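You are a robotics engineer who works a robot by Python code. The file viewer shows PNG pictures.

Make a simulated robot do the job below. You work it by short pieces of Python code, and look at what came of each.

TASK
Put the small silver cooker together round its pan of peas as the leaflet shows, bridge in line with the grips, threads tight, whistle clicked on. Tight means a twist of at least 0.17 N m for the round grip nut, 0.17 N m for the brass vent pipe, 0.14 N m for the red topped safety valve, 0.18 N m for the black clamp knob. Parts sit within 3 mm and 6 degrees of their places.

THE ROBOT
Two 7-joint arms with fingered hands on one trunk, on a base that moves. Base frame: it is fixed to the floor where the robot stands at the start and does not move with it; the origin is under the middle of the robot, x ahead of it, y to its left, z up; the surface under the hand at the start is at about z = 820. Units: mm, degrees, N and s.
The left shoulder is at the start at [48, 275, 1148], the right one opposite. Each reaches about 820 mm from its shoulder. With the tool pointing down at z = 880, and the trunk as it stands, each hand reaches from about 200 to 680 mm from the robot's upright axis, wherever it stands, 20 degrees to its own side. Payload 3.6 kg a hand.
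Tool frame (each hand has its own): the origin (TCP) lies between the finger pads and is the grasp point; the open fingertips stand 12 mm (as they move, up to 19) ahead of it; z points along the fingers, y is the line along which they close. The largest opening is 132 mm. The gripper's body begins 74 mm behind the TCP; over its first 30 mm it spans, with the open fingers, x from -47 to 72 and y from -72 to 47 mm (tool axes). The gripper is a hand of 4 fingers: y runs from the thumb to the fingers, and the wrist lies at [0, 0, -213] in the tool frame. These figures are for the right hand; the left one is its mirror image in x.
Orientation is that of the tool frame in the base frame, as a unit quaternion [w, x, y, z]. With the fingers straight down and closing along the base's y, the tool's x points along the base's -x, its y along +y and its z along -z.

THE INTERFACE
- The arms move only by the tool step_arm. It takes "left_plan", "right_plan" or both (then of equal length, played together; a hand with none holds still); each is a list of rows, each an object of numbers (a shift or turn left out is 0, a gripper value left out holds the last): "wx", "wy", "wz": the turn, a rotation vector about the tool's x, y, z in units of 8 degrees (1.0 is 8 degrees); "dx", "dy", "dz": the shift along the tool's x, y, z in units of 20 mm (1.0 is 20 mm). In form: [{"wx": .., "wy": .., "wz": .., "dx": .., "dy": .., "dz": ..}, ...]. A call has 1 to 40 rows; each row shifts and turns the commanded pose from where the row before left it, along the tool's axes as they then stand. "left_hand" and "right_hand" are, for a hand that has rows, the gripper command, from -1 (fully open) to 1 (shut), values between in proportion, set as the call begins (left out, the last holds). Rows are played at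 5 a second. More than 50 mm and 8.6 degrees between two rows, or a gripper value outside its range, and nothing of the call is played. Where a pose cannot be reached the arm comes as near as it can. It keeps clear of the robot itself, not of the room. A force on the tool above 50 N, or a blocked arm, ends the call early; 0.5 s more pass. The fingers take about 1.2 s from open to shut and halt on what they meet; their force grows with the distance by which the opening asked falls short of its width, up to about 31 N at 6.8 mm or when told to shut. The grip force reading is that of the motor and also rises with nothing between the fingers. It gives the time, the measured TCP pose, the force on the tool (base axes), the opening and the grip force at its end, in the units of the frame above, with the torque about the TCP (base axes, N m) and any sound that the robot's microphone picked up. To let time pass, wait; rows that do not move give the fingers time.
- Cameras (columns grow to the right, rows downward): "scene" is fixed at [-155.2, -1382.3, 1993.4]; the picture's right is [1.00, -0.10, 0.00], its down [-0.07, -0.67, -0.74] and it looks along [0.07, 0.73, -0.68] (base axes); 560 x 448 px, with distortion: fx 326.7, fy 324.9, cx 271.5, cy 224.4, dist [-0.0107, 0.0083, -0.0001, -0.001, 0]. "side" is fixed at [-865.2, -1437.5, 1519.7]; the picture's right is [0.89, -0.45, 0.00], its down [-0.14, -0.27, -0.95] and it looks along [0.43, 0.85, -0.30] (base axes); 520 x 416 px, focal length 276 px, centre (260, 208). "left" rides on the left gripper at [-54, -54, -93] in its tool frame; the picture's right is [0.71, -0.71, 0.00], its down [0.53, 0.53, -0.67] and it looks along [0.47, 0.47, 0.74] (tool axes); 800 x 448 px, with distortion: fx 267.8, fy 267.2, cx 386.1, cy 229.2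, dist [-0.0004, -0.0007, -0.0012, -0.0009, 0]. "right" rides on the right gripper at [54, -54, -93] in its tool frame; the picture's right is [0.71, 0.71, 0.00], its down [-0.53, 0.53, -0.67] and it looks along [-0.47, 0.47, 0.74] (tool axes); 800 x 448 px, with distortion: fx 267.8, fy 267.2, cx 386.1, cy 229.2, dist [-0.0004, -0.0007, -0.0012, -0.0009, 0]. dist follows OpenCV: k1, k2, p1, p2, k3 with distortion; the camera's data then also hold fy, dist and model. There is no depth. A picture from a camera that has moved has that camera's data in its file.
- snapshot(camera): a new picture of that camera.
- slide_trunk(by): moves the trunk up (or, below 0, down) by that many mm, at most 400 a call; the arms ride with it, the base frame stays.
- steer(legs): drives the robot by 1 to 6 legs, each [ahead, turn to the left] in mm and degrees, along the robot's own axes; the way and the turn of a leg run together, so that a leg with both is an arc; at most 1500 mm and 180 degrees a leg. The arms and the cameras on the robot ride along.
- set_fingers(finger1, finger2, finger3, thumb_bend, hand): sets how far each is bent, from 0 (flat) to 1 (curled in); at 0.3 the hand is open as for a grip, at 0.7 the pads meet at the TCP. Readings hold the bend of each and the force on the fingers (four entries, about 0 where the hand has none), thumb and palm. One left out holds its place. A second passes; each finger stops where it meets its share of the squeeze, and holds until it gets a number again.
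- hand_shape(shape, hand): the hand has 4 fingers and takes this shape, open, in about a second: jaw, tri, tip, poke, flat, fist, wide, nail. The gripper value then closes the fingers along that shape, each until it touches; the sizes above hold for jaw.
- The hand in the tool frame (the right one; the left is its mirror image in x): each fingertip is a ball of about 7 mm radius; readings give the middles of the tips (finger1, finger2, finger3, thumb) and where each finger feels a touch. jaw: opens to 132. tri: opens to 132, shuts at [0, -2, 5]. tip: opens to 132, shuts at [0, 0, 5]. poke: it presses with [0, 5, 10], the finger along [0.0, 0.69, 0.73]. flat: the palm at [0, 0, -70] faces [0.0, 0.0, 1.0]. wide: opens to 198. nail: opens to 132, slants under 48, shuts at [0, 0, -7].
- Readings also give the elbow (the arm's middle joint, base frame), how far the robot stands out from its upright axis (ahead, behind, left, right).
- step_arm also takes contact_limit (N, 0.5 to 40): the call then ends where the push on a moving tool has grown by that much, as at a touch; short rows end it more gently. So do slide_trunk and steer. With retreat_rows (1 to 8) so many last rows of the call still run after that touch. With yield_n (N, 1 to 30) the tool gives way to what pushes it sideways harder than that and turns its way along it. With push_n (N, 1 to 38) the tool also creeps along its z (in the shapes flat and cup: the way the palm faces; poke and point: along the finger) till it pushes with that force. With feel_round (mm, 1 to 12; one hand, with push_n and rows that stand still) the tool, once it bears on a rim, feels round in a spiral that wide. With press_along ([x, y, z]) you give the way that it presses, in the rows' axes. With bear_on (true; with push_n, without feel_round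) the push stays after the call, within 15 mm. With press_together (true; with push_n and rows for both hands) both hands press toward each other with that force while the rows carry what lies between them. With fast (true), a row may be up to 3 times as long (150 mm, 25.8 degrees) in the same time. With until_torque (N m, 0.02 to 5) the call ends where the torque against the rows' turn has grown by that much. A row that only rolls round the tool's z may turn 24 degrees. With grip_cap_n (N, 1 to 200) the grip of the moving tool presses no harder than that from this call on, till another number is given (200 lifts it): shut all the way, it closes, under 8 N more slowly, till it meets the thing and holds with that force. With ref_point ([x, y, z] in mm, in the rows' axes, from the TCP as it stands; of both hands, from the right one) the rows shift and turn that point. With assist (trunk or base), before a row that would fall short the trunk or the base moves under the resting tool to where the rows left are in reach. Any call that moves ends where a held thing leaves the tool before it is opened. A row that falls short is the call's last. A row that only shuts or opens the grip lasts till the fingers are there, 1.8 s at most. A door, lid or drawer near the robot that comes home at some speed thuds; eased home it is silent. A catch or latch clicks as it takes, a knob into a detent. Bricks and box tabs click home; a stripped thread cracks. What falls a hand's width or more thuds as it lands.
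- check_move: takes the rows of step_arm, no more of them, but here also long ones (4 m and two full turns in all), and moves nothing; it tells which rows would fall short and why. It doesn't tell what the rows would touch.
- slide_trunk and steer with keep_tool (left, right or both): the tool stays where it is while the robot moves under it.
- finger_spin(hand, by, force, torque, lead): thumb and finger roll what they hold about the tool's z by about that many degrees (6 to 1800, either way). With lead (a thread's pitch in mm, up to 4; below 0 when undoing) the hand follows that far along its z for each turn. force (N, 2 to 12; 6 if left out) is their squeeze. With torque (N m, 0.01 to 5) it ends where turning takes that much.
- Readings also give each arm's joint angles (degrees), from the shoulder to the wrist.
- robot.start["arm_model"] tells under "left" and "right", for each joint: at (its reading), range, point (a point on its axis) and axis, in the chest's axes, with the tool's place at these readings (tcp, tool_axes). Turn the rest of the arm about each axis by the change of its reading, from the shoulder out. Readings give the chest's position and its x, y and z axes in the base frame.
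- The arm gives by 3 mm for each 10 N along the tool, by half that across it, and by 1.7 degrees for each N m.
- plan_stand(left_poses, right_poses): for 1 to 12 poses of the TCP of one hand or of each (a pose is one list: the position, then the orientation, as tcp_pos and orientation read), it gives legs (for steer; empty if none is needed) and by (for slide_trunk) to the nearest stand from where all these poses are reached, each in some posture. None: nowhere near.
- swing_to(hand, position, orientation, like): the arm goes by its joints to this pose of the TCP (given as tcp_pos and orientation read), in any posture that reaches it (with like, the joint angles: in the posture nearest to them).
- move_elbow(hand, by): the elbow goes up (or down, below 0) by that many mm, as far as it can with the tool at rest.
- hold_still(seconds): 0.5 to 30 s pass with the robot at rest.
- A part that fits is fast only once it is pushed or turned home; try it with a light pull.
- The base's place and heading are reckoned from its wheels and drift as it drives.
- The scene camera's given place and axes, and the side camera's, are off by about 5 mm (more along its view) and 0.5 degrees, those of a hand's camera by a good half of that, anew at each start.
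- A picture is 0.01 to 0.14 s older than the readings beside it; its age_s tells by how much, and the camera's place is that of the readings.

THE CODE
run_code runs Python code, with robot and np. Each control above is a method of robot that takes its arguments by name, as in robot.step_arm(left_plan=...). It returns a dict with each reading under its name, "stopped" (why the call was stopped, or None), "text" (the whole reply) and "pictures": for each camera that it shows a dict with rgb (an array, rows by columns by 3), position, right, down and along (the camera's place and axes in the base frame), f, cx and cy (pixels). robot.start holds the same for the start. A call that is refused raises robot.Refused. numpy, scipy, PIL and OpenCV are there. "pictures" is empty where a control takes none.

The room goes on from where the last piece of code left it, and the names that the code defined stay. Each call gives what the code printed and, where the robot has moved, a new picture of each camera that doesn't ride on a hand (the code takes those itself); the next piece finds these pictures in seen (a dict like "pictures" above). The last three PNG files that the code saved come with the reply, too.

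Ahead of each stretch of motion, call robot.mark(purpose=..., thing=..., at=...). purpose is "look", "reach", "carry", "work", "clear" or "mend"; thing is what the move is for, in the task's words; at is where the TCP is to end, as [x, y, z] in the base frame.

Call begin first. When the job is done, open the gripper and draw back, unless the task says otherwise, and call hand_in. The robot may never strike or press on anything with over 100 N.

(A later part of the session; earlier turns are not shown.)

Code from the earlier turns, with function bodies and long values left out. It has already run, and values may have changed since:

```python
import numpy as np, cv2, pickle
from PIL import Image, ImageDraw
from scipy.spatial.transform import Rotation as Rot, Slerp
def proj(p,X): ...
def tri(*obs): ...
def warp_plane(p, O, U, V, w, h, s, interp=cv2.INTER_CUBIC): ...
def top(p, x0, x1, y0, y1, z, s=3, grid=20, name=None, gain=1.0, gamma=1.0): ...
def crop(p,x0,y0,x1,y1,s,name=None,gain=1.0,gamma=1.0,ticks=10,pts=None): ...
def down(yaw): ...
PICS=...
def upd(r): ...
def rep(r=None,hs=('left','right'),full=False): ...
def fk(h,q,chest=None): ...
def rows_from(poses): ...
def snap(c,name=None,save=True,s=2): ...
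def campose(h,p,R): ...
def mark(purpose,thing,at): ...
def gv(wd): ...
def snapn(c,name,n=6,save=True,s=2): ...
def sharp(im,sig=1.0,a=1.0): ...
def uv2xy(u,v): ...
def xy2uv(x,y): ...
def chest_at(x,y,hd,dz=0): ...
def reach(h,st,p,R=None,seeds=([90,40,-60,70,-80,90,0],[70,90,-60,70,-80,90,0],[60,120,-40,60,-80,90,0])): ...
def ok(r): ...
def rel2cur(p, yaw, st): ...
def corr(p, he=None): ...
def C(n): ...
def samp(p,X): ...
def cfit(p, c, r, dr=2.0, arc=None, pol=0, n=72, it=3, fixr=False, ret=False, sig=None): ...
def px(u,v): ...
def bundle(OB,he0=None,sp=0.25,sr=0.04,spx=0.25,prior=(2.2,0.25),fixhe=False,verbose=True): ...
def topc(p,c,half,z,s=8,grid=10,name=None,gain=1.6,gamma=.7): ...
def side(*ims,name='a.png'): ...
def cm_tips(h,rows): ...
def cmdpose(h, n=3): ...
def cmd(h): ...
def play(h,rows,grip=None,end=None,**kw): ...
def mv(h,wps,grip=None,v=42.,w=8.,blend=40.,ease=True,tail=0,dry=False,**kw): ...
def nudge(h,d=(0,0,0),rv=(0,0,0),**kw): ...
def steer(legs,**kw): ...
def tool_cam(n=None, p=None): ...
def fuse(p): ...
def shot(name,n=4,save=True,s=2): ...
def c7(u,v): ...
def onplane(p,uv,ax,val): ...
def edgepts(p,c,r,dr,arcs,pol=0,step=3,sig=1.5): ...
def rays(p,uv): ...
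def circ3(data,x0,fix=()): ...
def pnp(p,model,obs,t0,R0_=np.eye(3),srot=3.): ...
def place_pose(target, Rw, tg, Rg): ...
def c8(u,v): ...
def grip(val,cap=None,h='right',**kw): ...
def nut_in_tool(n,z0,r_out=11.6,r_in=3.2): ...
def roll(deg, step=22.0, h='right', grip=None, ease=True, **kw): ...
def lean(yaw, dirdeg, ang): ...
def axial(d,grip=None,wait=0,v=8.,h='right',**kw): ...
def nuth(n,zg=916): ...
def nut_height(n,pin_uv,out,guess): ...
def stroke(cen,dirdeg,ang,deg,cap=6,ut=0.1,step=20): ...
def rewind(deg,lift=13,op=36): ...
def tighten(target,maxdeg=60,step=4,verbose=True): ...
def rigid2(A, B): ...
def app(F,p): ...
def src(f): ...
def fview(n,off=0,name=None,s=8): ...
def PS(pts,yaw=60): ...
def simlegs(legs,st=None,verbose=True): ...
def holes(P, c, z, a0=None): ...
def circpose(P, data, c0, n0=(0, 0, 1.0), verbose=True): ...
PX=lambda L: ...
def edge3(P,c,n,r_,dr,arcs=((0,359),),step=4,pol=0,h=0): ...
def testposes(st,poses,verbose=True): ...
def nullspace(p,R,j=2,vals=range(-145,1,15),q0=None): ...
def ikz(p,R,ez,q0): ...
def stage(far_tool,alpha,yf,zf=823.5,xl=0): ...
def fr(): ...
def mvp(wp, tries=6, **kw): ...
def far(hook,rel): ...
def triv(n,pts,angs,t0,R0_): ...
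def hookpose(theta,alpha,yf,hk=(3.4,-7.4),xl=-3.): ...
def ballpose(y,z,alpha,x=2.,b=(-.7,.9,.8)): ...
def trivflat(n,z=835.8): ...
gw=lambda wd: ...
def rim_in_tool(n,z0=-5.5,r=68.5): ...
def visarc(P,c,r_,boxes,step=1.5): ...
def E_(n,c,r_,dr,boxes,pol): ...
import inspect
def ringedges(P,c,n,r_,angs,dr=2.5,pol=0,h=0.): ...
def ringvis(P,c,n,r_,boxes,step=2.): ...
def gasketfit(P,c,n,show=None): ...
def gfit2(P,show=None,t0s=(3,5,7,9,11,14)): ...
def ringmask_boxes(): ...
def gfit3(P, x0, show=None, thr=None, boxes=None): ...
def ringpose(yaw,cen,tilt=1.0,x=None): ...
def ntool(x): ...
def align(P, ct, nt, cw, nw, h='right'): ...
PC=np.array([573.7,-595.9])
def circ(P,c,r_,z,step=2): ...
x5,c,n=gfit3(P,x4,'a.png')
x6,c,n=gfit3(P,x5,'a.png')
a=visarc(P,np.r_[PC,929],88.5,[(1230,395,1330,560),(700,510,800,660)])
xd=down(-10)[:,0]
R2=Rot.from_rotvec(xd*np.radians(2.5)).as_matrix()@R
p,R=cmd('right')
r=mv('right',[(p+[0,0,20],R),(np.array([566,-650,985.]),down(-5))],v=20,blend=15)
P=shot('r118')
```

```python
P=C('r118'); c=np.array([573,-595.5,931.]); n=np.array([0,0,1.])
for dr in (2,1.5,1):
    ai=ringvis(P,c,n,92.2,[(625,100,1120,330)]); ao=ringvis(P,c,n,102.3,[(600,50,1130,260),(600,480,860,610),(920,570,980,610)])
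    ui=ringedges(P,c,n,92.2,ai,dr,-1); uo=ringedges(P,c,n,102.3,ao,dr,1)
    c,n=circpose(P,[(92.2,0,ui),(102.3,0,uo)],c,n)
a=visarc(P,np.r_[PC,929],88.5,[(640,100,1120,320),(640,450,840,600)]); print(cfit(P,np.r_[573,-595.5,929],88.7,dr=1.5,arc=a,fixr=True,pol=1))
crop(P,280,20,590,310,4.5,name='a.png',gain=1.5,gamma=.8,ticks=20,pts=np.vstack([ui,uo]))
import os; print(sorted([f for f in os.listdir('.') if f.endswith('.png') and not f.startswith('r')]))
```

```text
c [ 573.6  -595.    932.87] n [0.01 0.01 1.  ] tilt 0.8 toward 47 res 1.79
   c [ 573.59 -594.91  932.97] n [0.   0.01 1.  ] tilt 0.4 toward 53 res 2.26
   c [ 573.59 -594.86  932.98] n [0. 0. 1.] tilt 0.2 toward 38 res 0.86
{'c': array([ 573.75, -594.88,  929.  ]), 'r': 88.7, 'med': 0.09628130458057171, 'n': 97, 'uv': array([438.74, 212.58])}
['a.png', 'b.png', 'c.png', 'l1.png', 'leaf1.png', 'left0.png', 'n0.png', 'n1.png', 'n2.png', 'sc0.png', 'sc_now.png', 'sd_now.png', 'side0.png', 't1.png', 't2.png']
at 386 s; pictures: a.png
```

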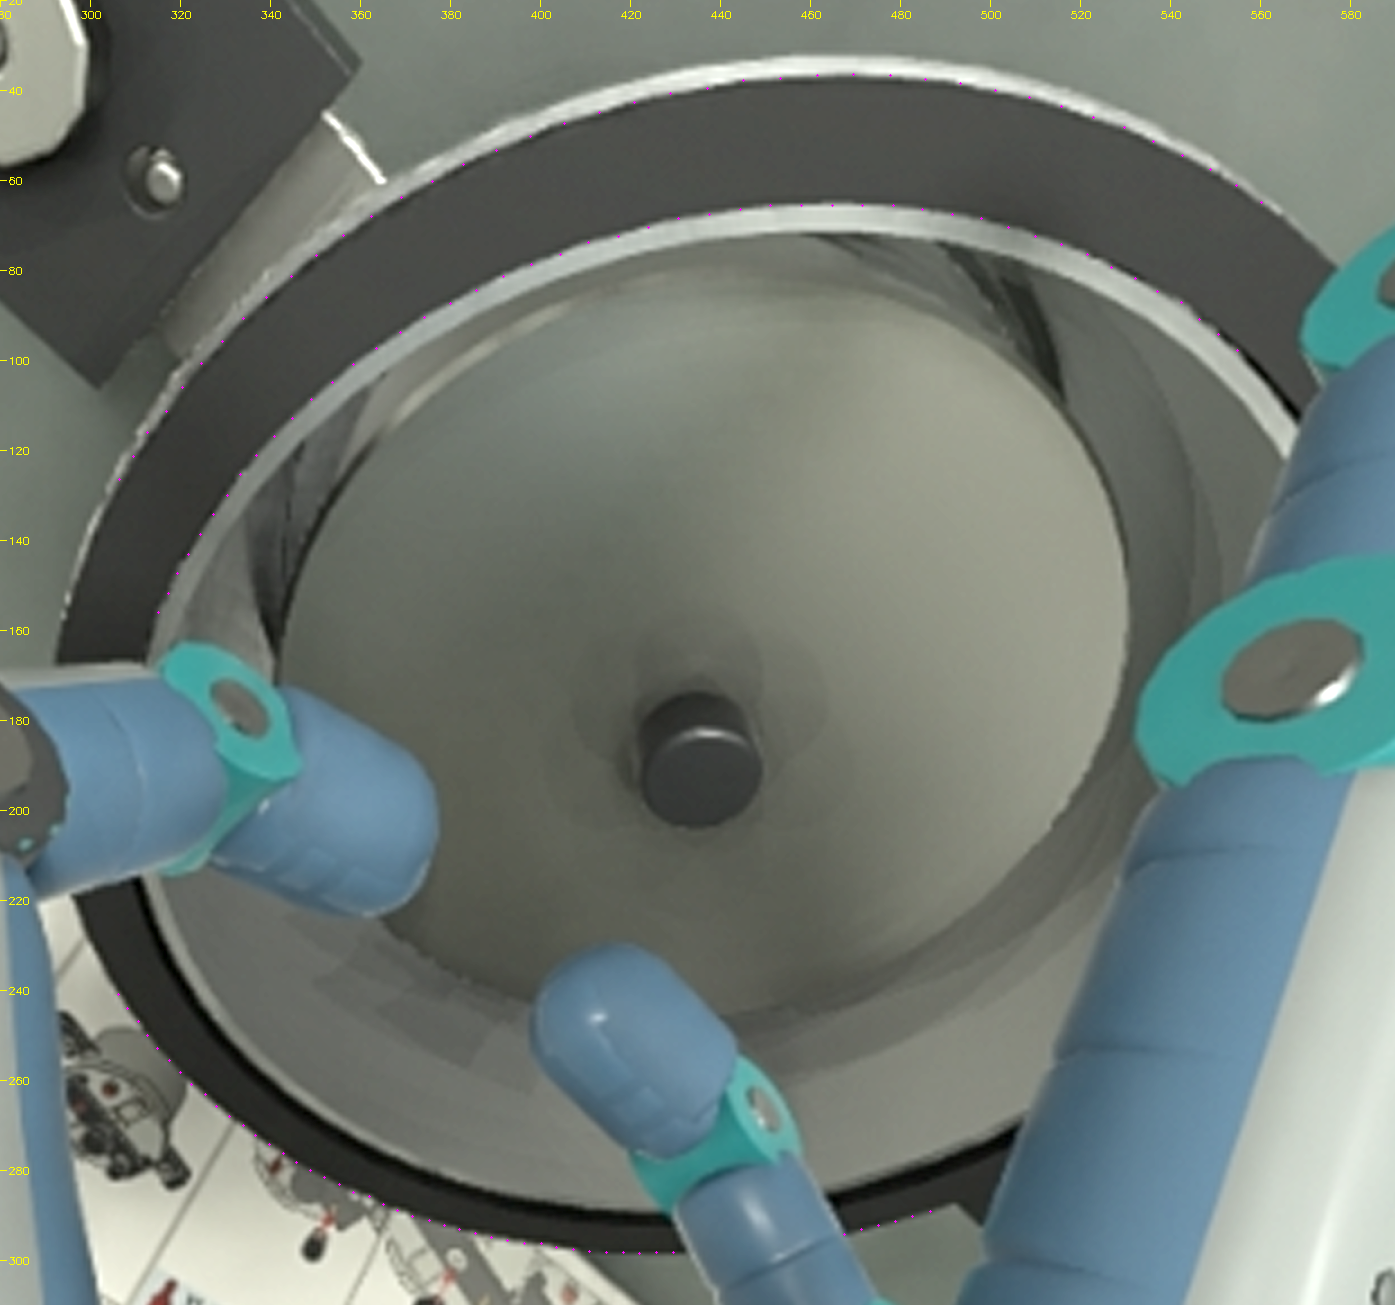

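View /workdir/runs/start0/leaf1.png

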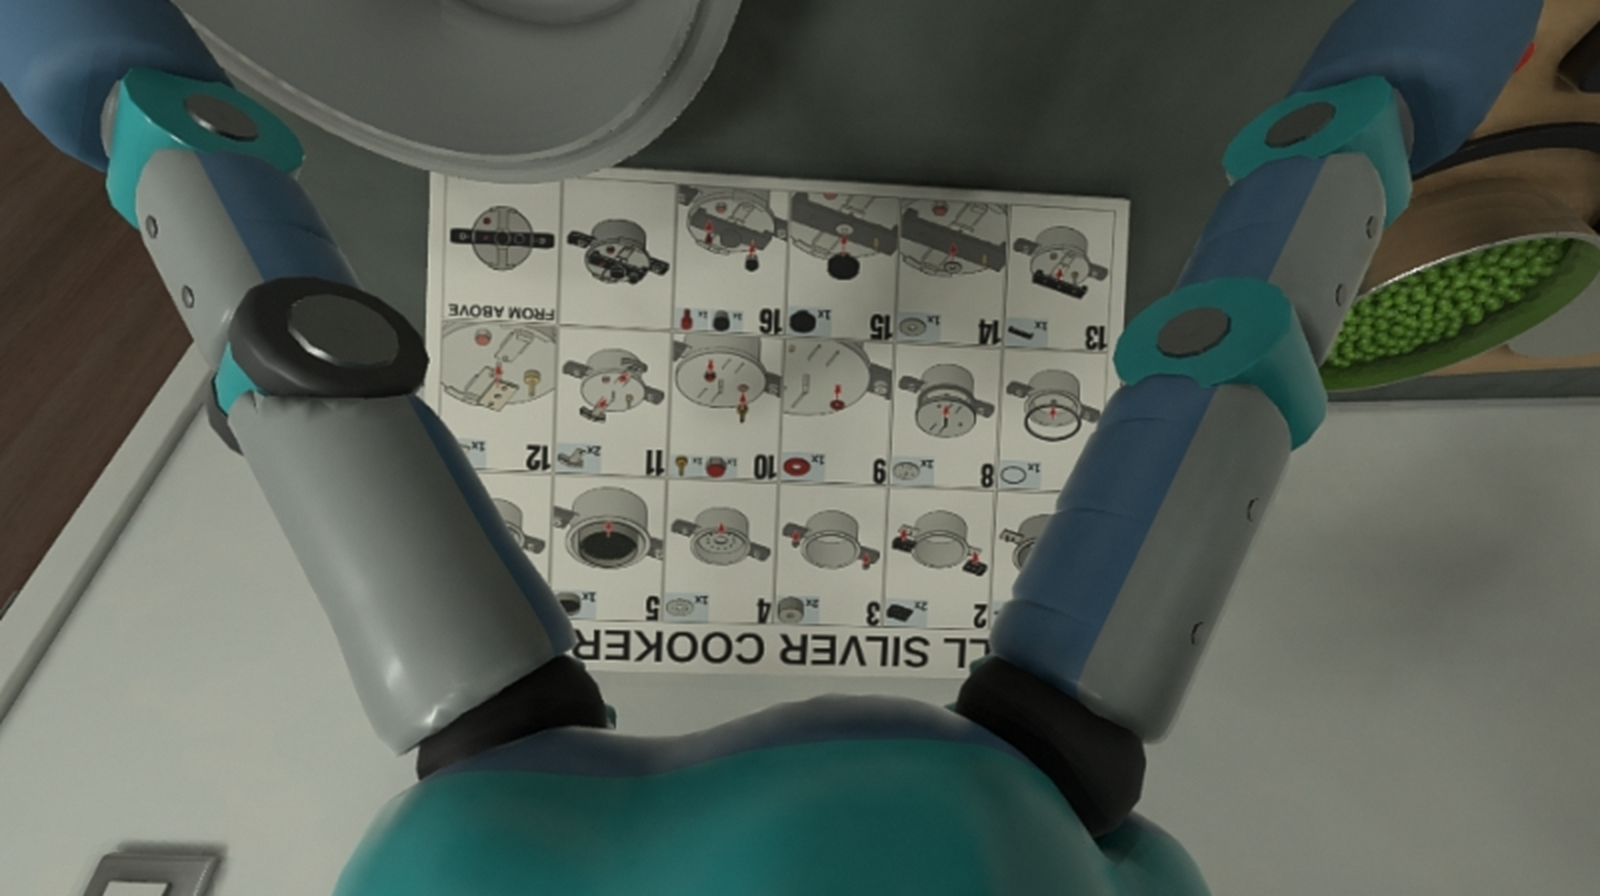

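```python
LC=np.array([725,320,850.])
res=[]
for n,p in PICS.items():
    try:
        P=C(n); uv=proj(P,LC)[0]; d=LC-P['position']
        if d@P['along']>0 and 0<uv[0]<800 and 0<uv[1]<448: res.append((n,round(float(np.linalg.norm(d))),uv.round().tolist(),np.round(P['position']).tolist()))
    except Exception as e: pass
for x in sorted(res,key=lambda t:t[1])[:22]: print(x)
```

```text
('r53', 354, [392.0, 239.0], [817.0, 91.0, 1104.0])
('r54', 354, [392.0, 240.0], [816.0, 91.0, 1104.0])
('r93', 377, [763.0, 297.0], [897.0, 7.0, 973.0])
('r92', 386, [744.0, 286.0], [896.0, 3.0, 988.0])
('r91', 450, [574.0, 261.0], [805.0, -50.0, 1094.0])
('r5', 458, [542.0, 236.0], [729.0, -130.0, 938.0])
('r6', 459, [13.0, 170.0], [728.0, -129.0, 943.0])
('r14', 483, [179.0, 412.0], [795.0, -149.0, 944.0])
('r13', 492, [198.0, 375.0], [797.0, -147.0, 988.0])
('r94', 498, [432.0, 324.0], [764.0, -117.0, 1084.0])
('r83', 531, [714.0, 371.0], [848.0, -182.0, 974.0])
('r84', 531, [720.0, 374.0], [849.0, -182.0, 969.0])
('r85', 535, [704.0, 356.0], [849.0, -181.0, 990.0])
('r103', 548, [486.0, 448.0], [902.0, -192.0, 930.0])
('r104', 548, [486.0, 438.0], [904.0, -189.0, 943.0])
('r105', 548, [486.0, 438.0], [904.0, -189.0, 943.0])
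('r102', 551, [482.0, 437.0], [902.0, -194.0, 942.0])
('r100', 552, [484.0, 443.0], [902.0, -196.0, 936.0])
('r101', 552, [484.0, 445.0], [902.0, -195.0, 935.0])
('r82', 554, [666.0, 318.0], [845.0, -185.0, 1044.0])
('r99', 558, [479.0, 423.0], [902.0, -197.0, 963.0])
('r98', 560, [466.0, 398.0], [887.0, -196.0, 998.0])
at 386 s; pictures: none, as the robot has not moved
```

```python
TL,TR,BL=np.array([940,-334,1099.]),np.array([852,-740,1099.]),np.array([797,-298,837.])
e1=(TR-TL); Wd=np.linalg.norm(e1); e1/=Wd; e2=BL-TL; Hd=np.linalg.norm(e2); e2/=Hd; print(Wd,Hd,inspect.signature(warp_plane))
def teal_mask(im):
    im=im.astype(float); r_,g_,b_=im[...,0],im[...,1],im[...,2]
    return ((b_-r_>14)|(im.sum(2)<3))
best={}
for n in PICS:
    if not n.startswith(('r','leaf')): continue
    try: P=C(n)
    except Exception: continue
    for row in (1,2):
        for col in range(6):
            o=TL+e1*(6+col*67.2)+e2*(36+row*86); cen=o+e1*33+e2*48; d=cen-P['position']
            if d@P['along']<=50: continue
            uv=proj(P,np.array([o+e2*15,o+e1*67+e2*15,o+e2*86,o+e1*67+e2*86]))
            if uv.min()<0 or uv[:,0].max()>799 or uv[:,1].max()>447: continue
            area=cv2.contourArea(uv[[0,1,3,2]].astype(np.float32))
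            im=warp_plane(P,o,e1,e2,67,86,1)
            occ=teal_mask(im).mean(); bright=(im.mean(2)>110).mean()
            if occ<.03 and bright>.4: best.setdefault((row,col),[]).append((round(area),n))
for k in sorted(best): print(k,sorted(best[k],reverse=True)[:5])
side(top(C('r53'),590,860,190,450,850,s=3.2,gain=1.2),top(C('r91'),590,860,190,450,850,s=3.2,gain=1.2),name='a.png')
side(crop(C('r93'),660,230,800,380,6,gain=1.3),crop(C('r91'),480,190,680,340,6,gain=1.3),name='b.png')
```

```text
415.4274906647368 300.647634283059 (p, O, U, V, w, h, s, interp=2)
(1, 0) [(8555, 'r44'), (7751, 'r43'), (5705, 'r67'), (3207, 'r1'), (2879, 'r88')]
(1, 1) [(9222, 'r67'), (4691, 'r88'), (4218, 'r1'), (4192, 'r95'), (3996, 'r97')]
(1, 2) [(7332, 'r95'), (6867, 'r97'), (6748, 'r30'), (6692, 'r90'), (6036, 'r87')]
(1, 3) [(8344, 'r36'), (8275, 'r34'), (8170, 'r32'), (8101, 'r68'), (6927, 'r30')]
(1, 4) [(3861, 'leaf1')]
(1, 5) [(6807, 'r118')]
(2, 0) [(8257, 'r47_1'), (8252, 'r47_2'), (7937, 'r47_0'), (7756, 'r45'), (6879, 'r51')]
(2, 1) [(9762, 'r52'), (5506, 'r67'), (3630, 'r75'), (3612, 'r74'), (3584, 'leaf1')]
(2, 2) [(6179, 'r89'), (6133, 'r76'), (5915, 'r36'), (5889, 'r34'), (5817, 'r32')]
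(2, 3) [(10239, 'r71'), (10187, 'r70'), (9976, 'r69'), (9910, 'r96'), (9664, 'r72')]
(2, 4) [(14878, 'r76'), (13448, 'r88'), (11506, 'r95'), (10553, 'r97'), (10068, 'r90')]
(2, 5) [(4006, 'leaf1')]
at 386 s; pictures: a.png
```

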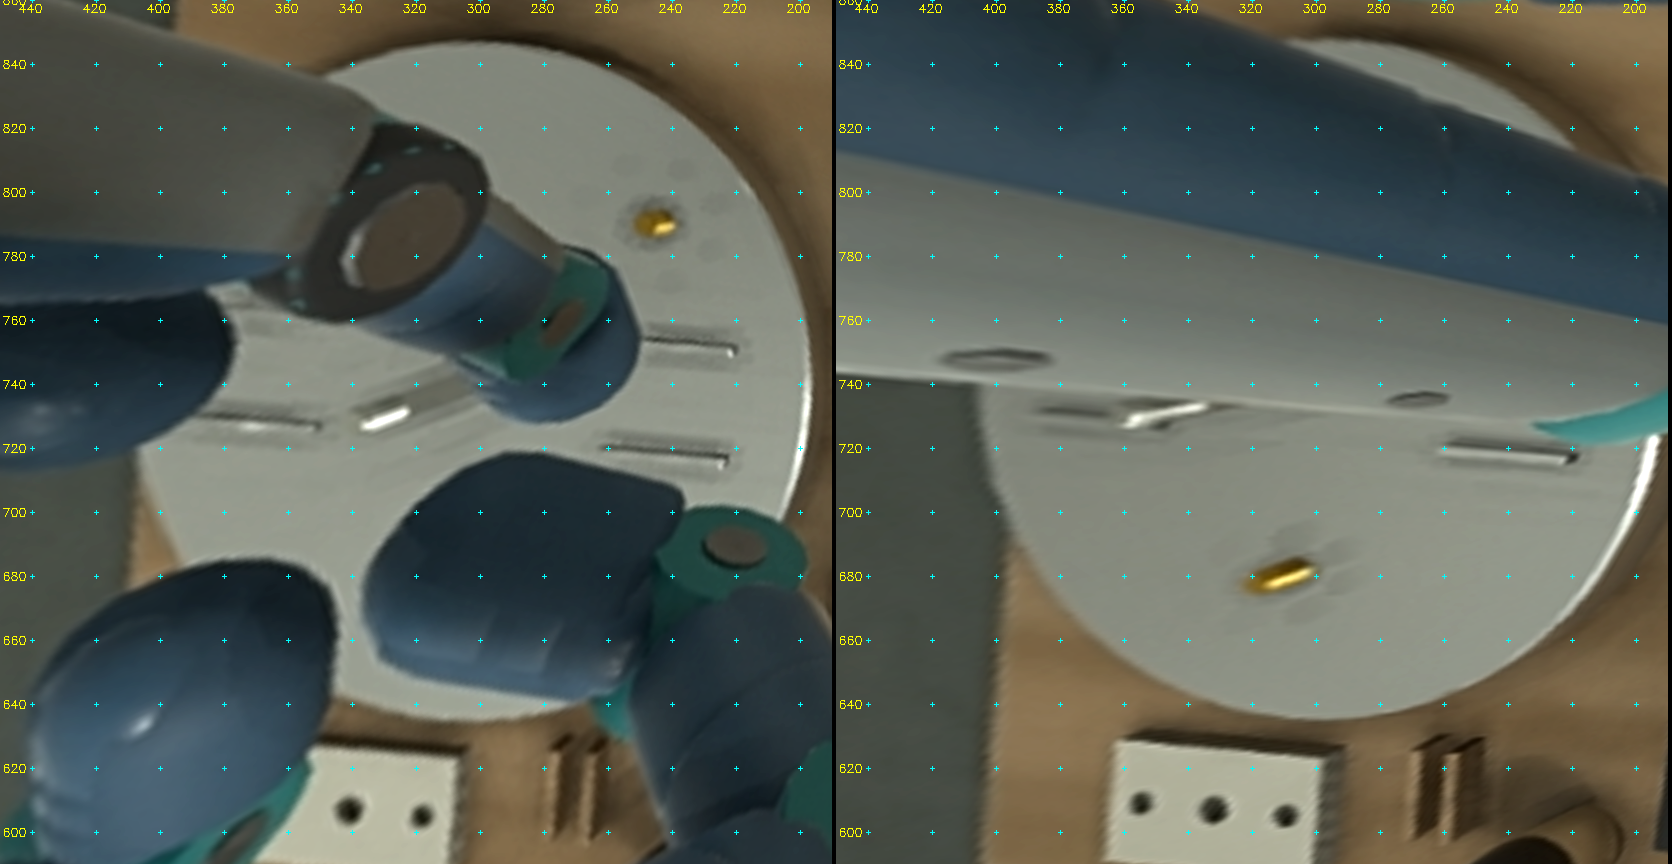

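```python
sel={(1,1):'r67',(1,2):'r95',(1,3):'r36',(1,4):'leaf1',(1,5):'r118',(2,0):'r47_1',(2,1):'r52',(2,2):'r89',(2,3):'r71',(2,4):'r76',(2,5):'leaf1'}
ims=[]
for (row,col),n in sel.items():
    o=TL+e1*(2+col*67.2)+e2*(32+row*86); im=warp_plane(C(n),o,e1,e2,76,96,5.2); ims.append(np.clip(im*1.35,0,255).astype(np.uint8))
ims.append(ims[0]*0)
Image.fromarray(np.vstack([np.hstack(ims[i:i+4]) for i in (0,4,8)])).save('a.png')
a_=crop(C('r93'),660,230,800,380,6,gain=1.3); b_=crop(C('r91'),480,190,680,340,6,gain=1.3)
side(a_[::-1,::-1],b_[::-1,::-1][:, :900],name='b.png')
```

```text
at 386 s; pictures: a.png, b.png
```

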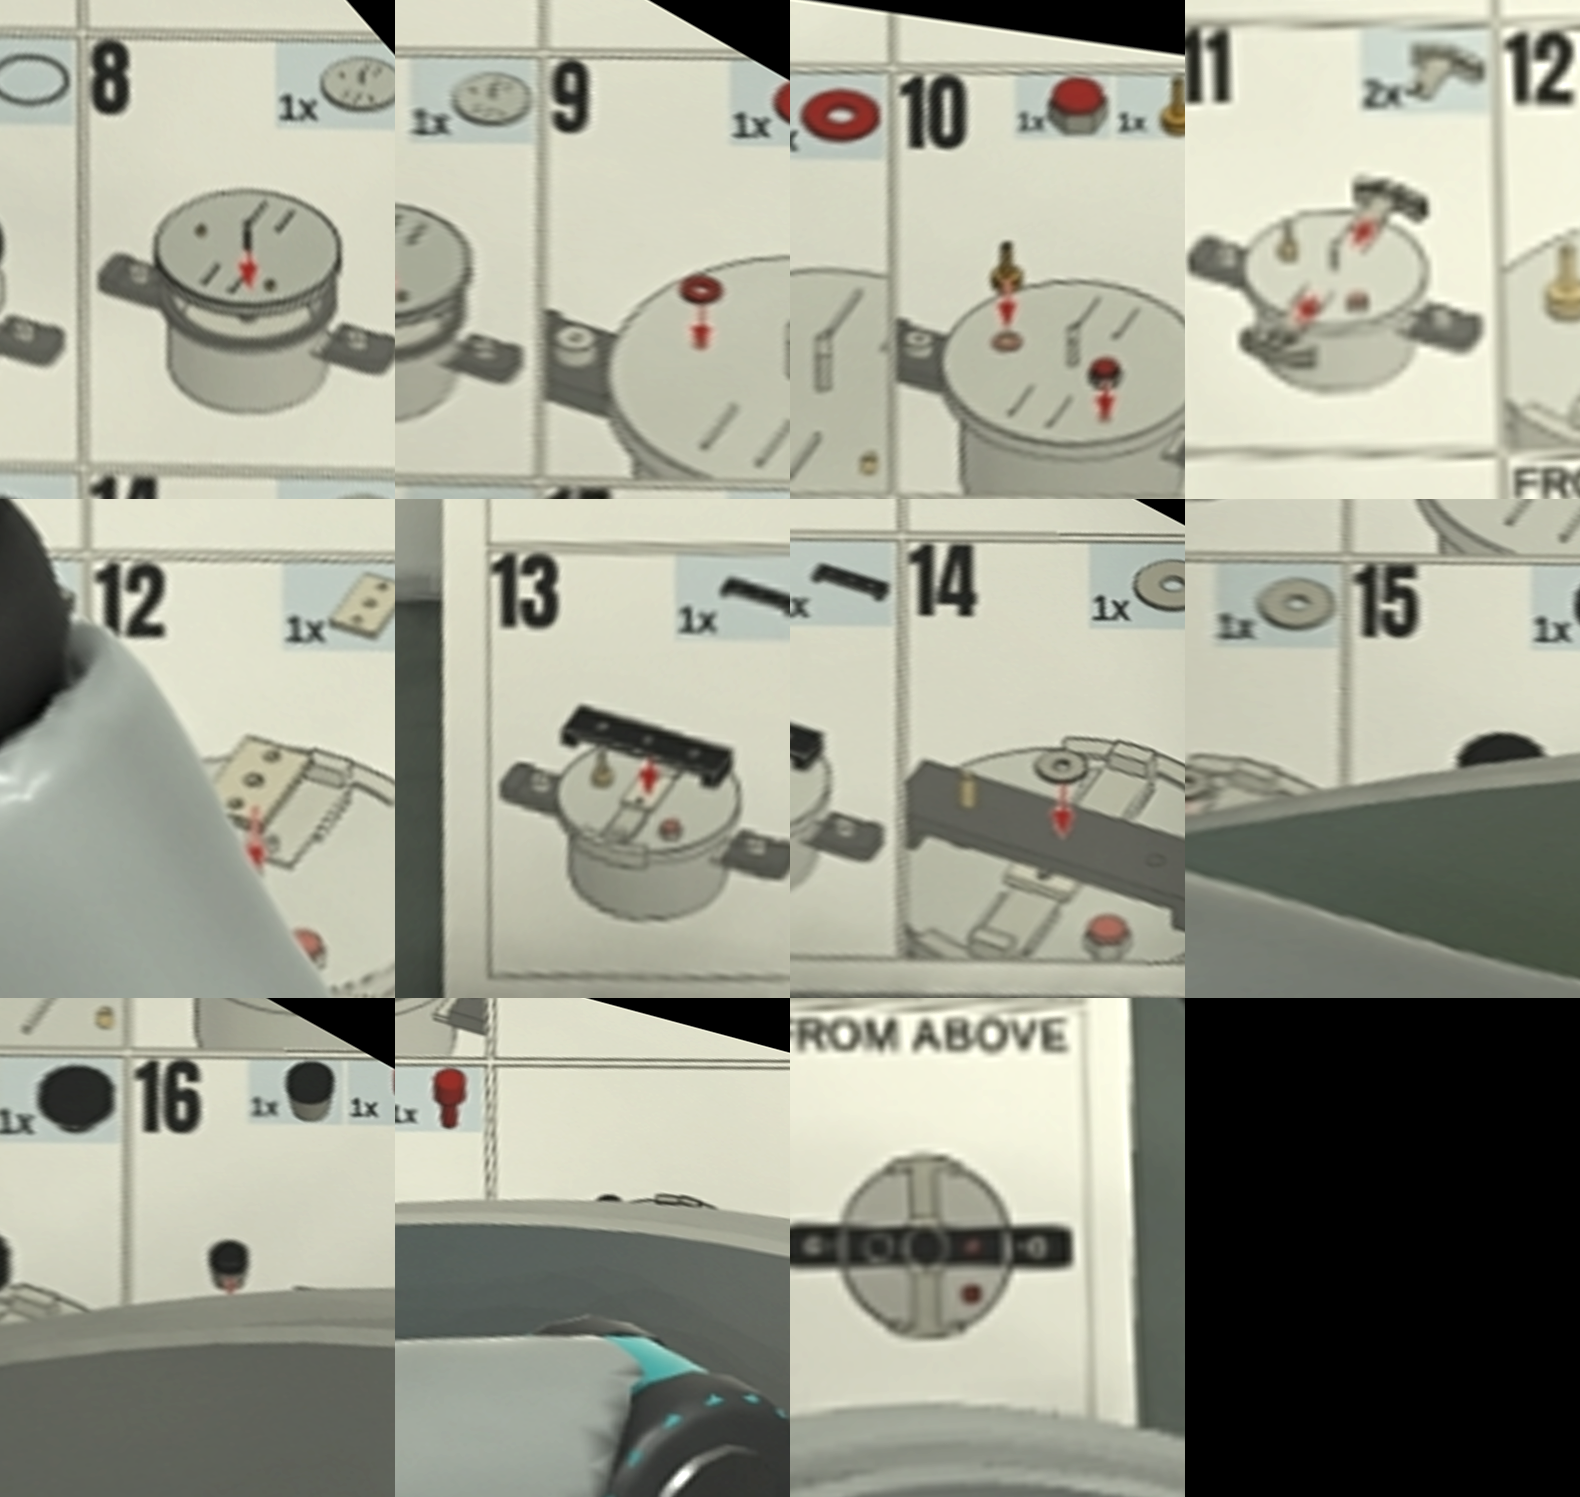

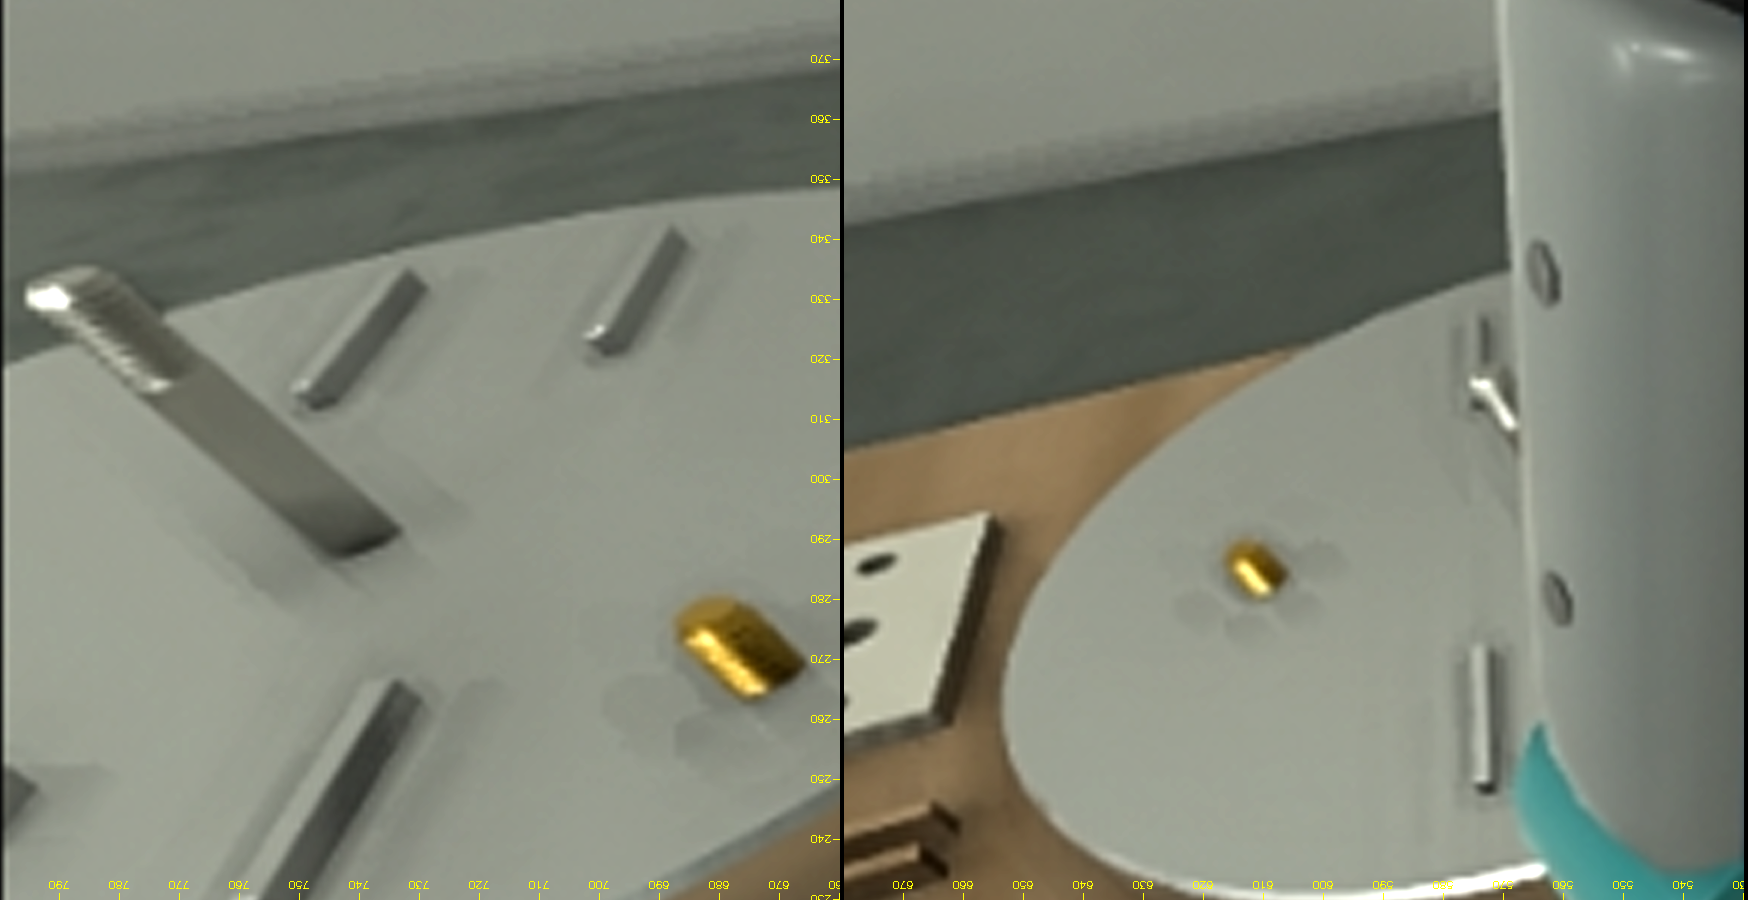

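```python
a_=crop(C('r107'),670,240,800,380,6,gain=1.5,gamma=.8); b_=crop(C('r94'),370,290,500,380,7,gain=1.5,gamma=.8)
side(a_,b_,name='a.png')
side(crop(C('r5'),470,170,620,300,6,gain=1.5,gamma=.8),crop(C('r92'),600,190,800,350,4.5,gain=1.5,gamma=.8),name='b.png')
for n in ('r53','r91','r92','r93'): print(n,PICS[n]['base'])
```

```text
r53 [171.3, 40.3, 70.0]
r91 [136.2, -19.9, 57.5]
r92 [136.4, -20.1, 57.5]
r93 [136.4, -20.1, 57.5]
at 386 s; pictures: a.png, b.png
```

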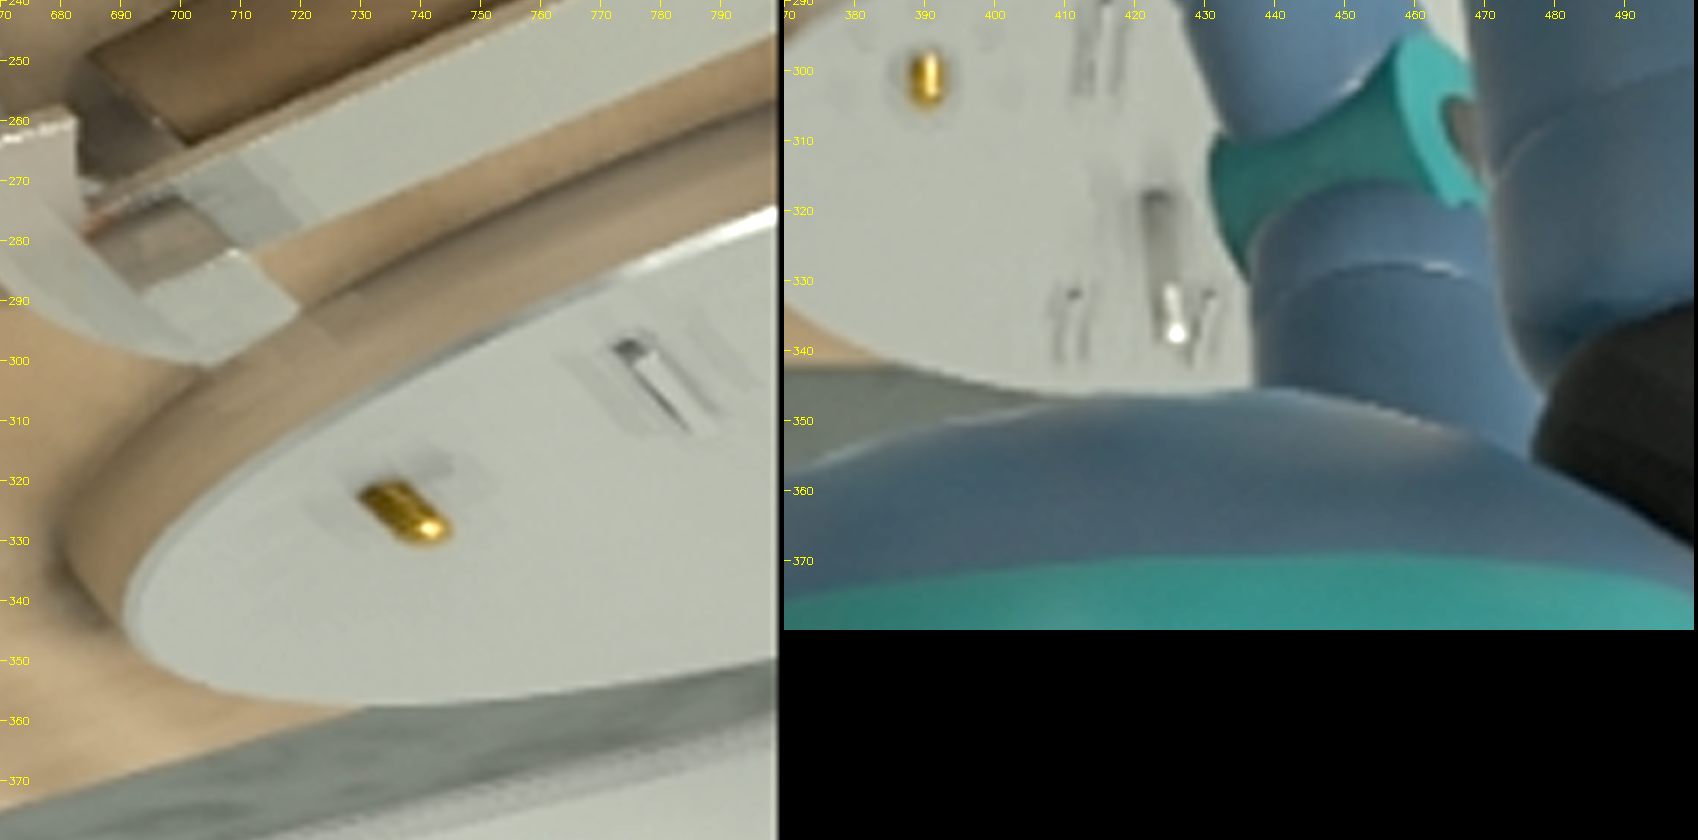

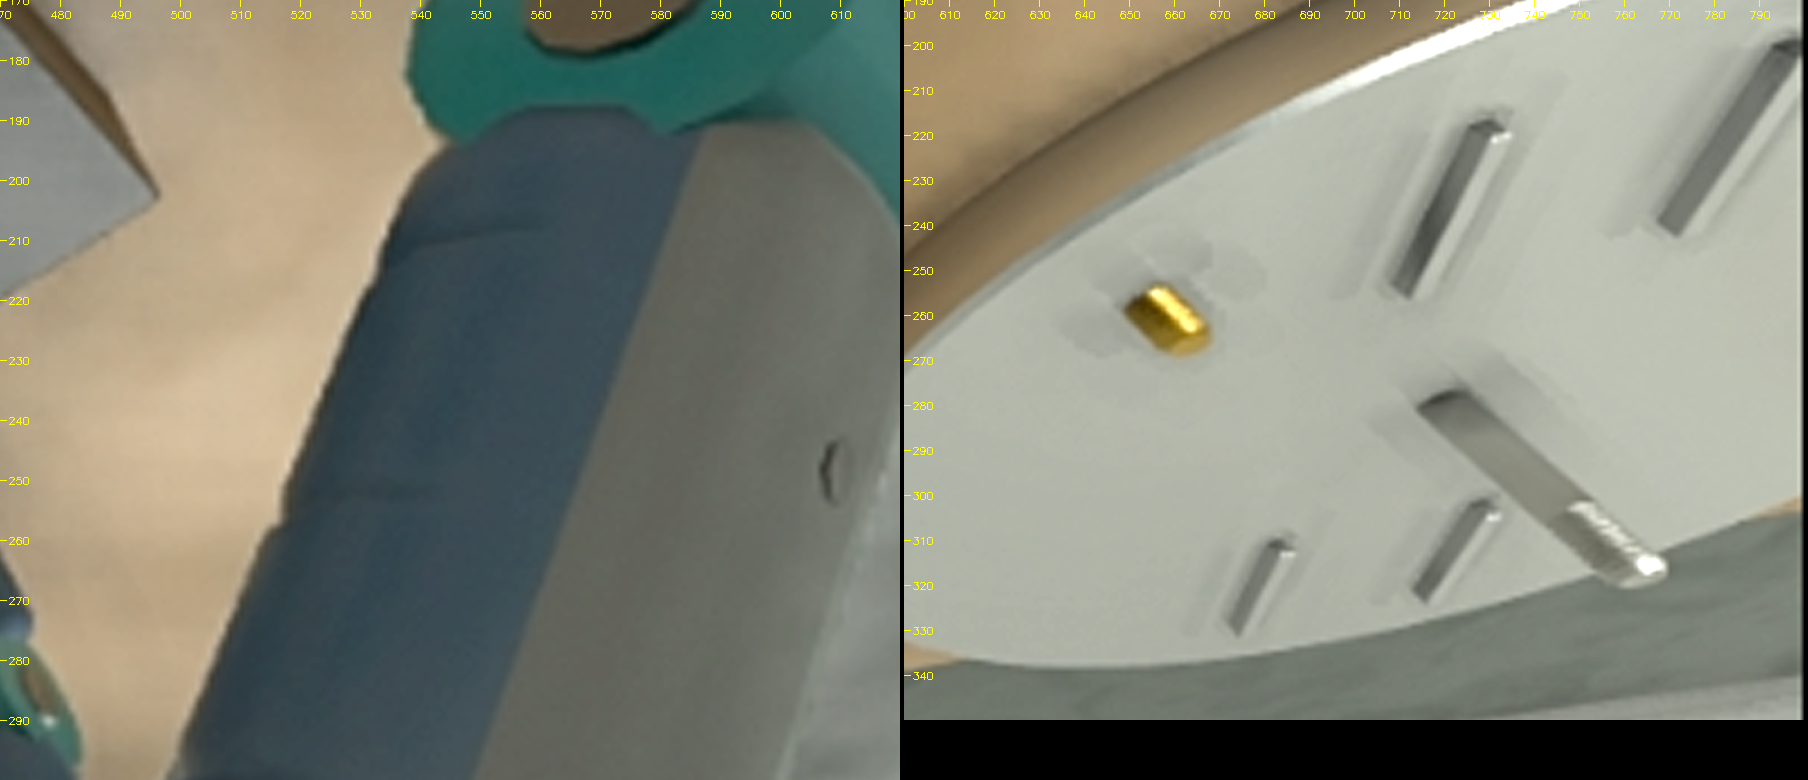

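```python
print('base',tri((C('r92'),(720.5,279.5)),(C('r94'),(423,319.2))))
print('top',tri((C('r92'),(762.5,317)),(C('r94'),(425.5,337.5)),(C('r91'),(575,314-0))))
print('top',tri((C('r92'),(762.5,317)),(C('r94'),(425.5,337.5))))
print('valve stub top',tri((C('r92'),(663,265.5)),(C('r94'),(390.3,303.5))))
for z in (846,848,850,852):
    print(z,[ (n,np.round(f['c'],1),round(f['r'],1),round(f['med'],2)) for n,f in [(n,cfit(C(n),np.array([741,300,z]),106,dr=5,arc=a)) for n,a in (('r91',np.arange(100,250,3.)),('r92',np.r_[np.arange(0,80,3.),np.arange(290,360,3.)]),('r94',np.arange(-20,80,3.)))]])
for legs in ([[-30,22],[28,13]],[[-20,18],[20,9]],[[-15,15],[25,8]],[[-10,20]],[[-12,24]]):
    st,_=simlegs(legs); sh=np.array([st[0]+279*np.cos(np.radians(st[2]-80)),st[1]+279*np.sin(np.radians(st[2]-80))]); print('   dist',np.linalg.norm(sh-[738,308]), 'link',np.linalg.norm(sh-[600,340]))
```

```text
base (array([740.71, 305.64, 846.87]), [0.55, 0.55])
top (array([746.48, 309.09, 894.88]), [14.42, 16.31, 30.7])
top (array([740.24, 305.8 , 880.68]), [0.88, 0.88])
valve stub top (array([791.74, 243.35, 854.08]), [0.49, 0.49])
846 [('r91', array([741.5, 304.5, 846. ]), 109.1, 0.16), ('r92', array([740.7, 303. , 846. ]), 109.8, 0.31), ('r94', array([736.8, 302.2, 846. ]), 111.6, 0.19)]
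848 [('r91', array([741.9, 301.6, 848. ]), 108.1, 0.15), ('r92', array([743. , 301.2, 848. ]), 106.2, 0.24), ('r94', array([737.3, 298.7, 848. ]), 110.4, 0.23)]
850 [('r91', array([742.5, 298.8, 850. ]), 107.3, 0.15), ('r92', array([744.9, 296.9, 850. ]), 104.9, 0.29), ('r94', array([737.5, 295.2, 850. ]), 109.5, 0.23)]
852 [('r91', array([743.1, 295.9, 852. ]), 106.5, 0.15), ('r92', array([747.4, 292.6, 852. ]), 103.1, 0.27), ('r94', array([737.4, 291.8, 852. ]), 108.8, 0.21)]
ends [135.7 -10.3  58.9] uv [136.   3.] max u 430 shoulder [ 396. -111.]
   dist 540.6527289613132 link 494.76304732329805
ends [134.1 -10.9  50.9] uv [135.   2.] max u 442 shoulder [ 378. -147.]
   dist 579.9292734051478 link 534.8826400766943
ends [139.6  -4.6  46.9] uv [139.   9.] max u 451 shoulder [ 373. -157.]
   dist 590.8990821860448 link 546.215542929879
ends [123.7 -18.7  43.9] uv [125.  -6.] max u 439 shoulder [ 349. -183.]
   dist 626.4226315669604 link 580.1428800327278
ends [125.2 -21.   47.9] uv [127.  -9.] max u 439 shoulder [ 362. -169.]
   dist 607.8722059176065 link 562.3369377399653
at 386 s; pictures: none, as the robot has not moved
```

```python
legs=[[-30,22],[28,13]]
st,_=simlegs(legs)
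ph,yh=rel2cur([742,296,950],107,st); print(ph,yh)
mark('reach','lid',[740,306,866])
wp=[(np.array([640,-400,990.]),down(25)),(np.array([ph[0],ph[1],955.]),down(yh))]
mv('right',wp,dry=True)
```

```text
ends [135.7 -10.3  58.9] uv [136.   3.] max u 430 shoulder [ 396. -111.]
[ 790.92 -102.61  950.  ] 71.99999999999994
16 rows every row is in reach
right fingertips at the last pose, as now bent (base frame): [[762.0, -192.0, 962.0], [776.0, -98.0, 962.0], [821.0, -11.0, 964.0], [807.0, -108.0, 962.0]]
at 386 s; pictures: scene, side
```

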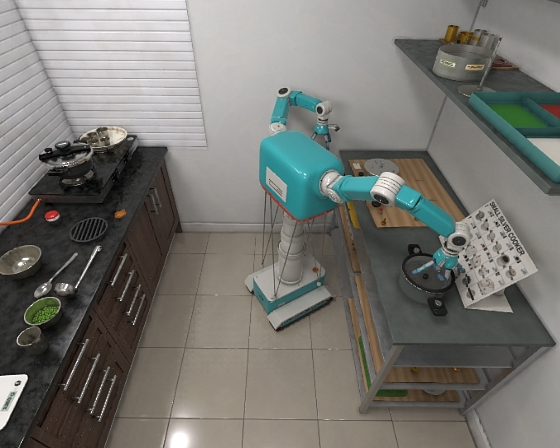

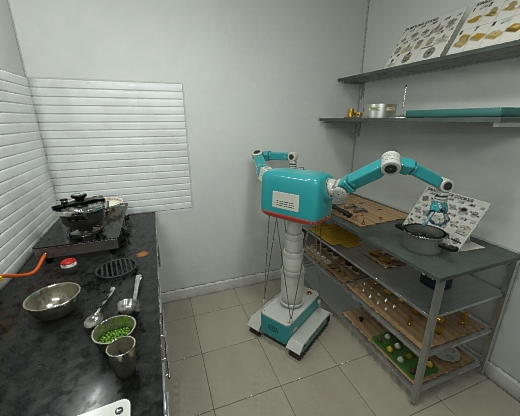

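```python
r=upd(robot.hand_shape(shape='jaw',hand='right'))
r=mv('right',wp,grip=gv(50)); rep(r,'right')
P=shot('r119')
r=steer(legs); rep(r,'right')
P=shot('r120')
```

```text
-> off target by [-1.12  2.31 -3.  ] [0.19 0.13 0.27]
stopped: None t 390.8
right p [ 789.8 -100.3  952. ] yaw 72.3 z [-0.002, 0.003, -1.0] F [0.4, 0.7, 0.2] T [0.03, 0.0, -0.02] w 51.3 g 0.0 jaw ff [0.0, 0.1, 0.1, 0.0, 0.0, 0.1] q [72.4, 52.5, -48.9, 66.5, -101.2, 101.9, 67.2]
   right joints allow a turn about the tool's z of : [110.0, -240.0]
base [134.4, -14.0, 57.9] None
stopped: None t 393.6
right p [743.5 285.2 952.9] yaw 106.4 z [-0.004, 0.001, -1.0] F [0.1, 0.5, 0.2] T [0.03, 0.03, 0.01] w 51.3 g 0.0 jaw ff [0.0, 0.1, 0.1, 0.2, 0.0, 0.1] q [72.4, 52.6, -48.9, 66.7, -101.1, 101.9, 67.4]
at 394 s; pictures: scene, side, r119.png, r120.png
```

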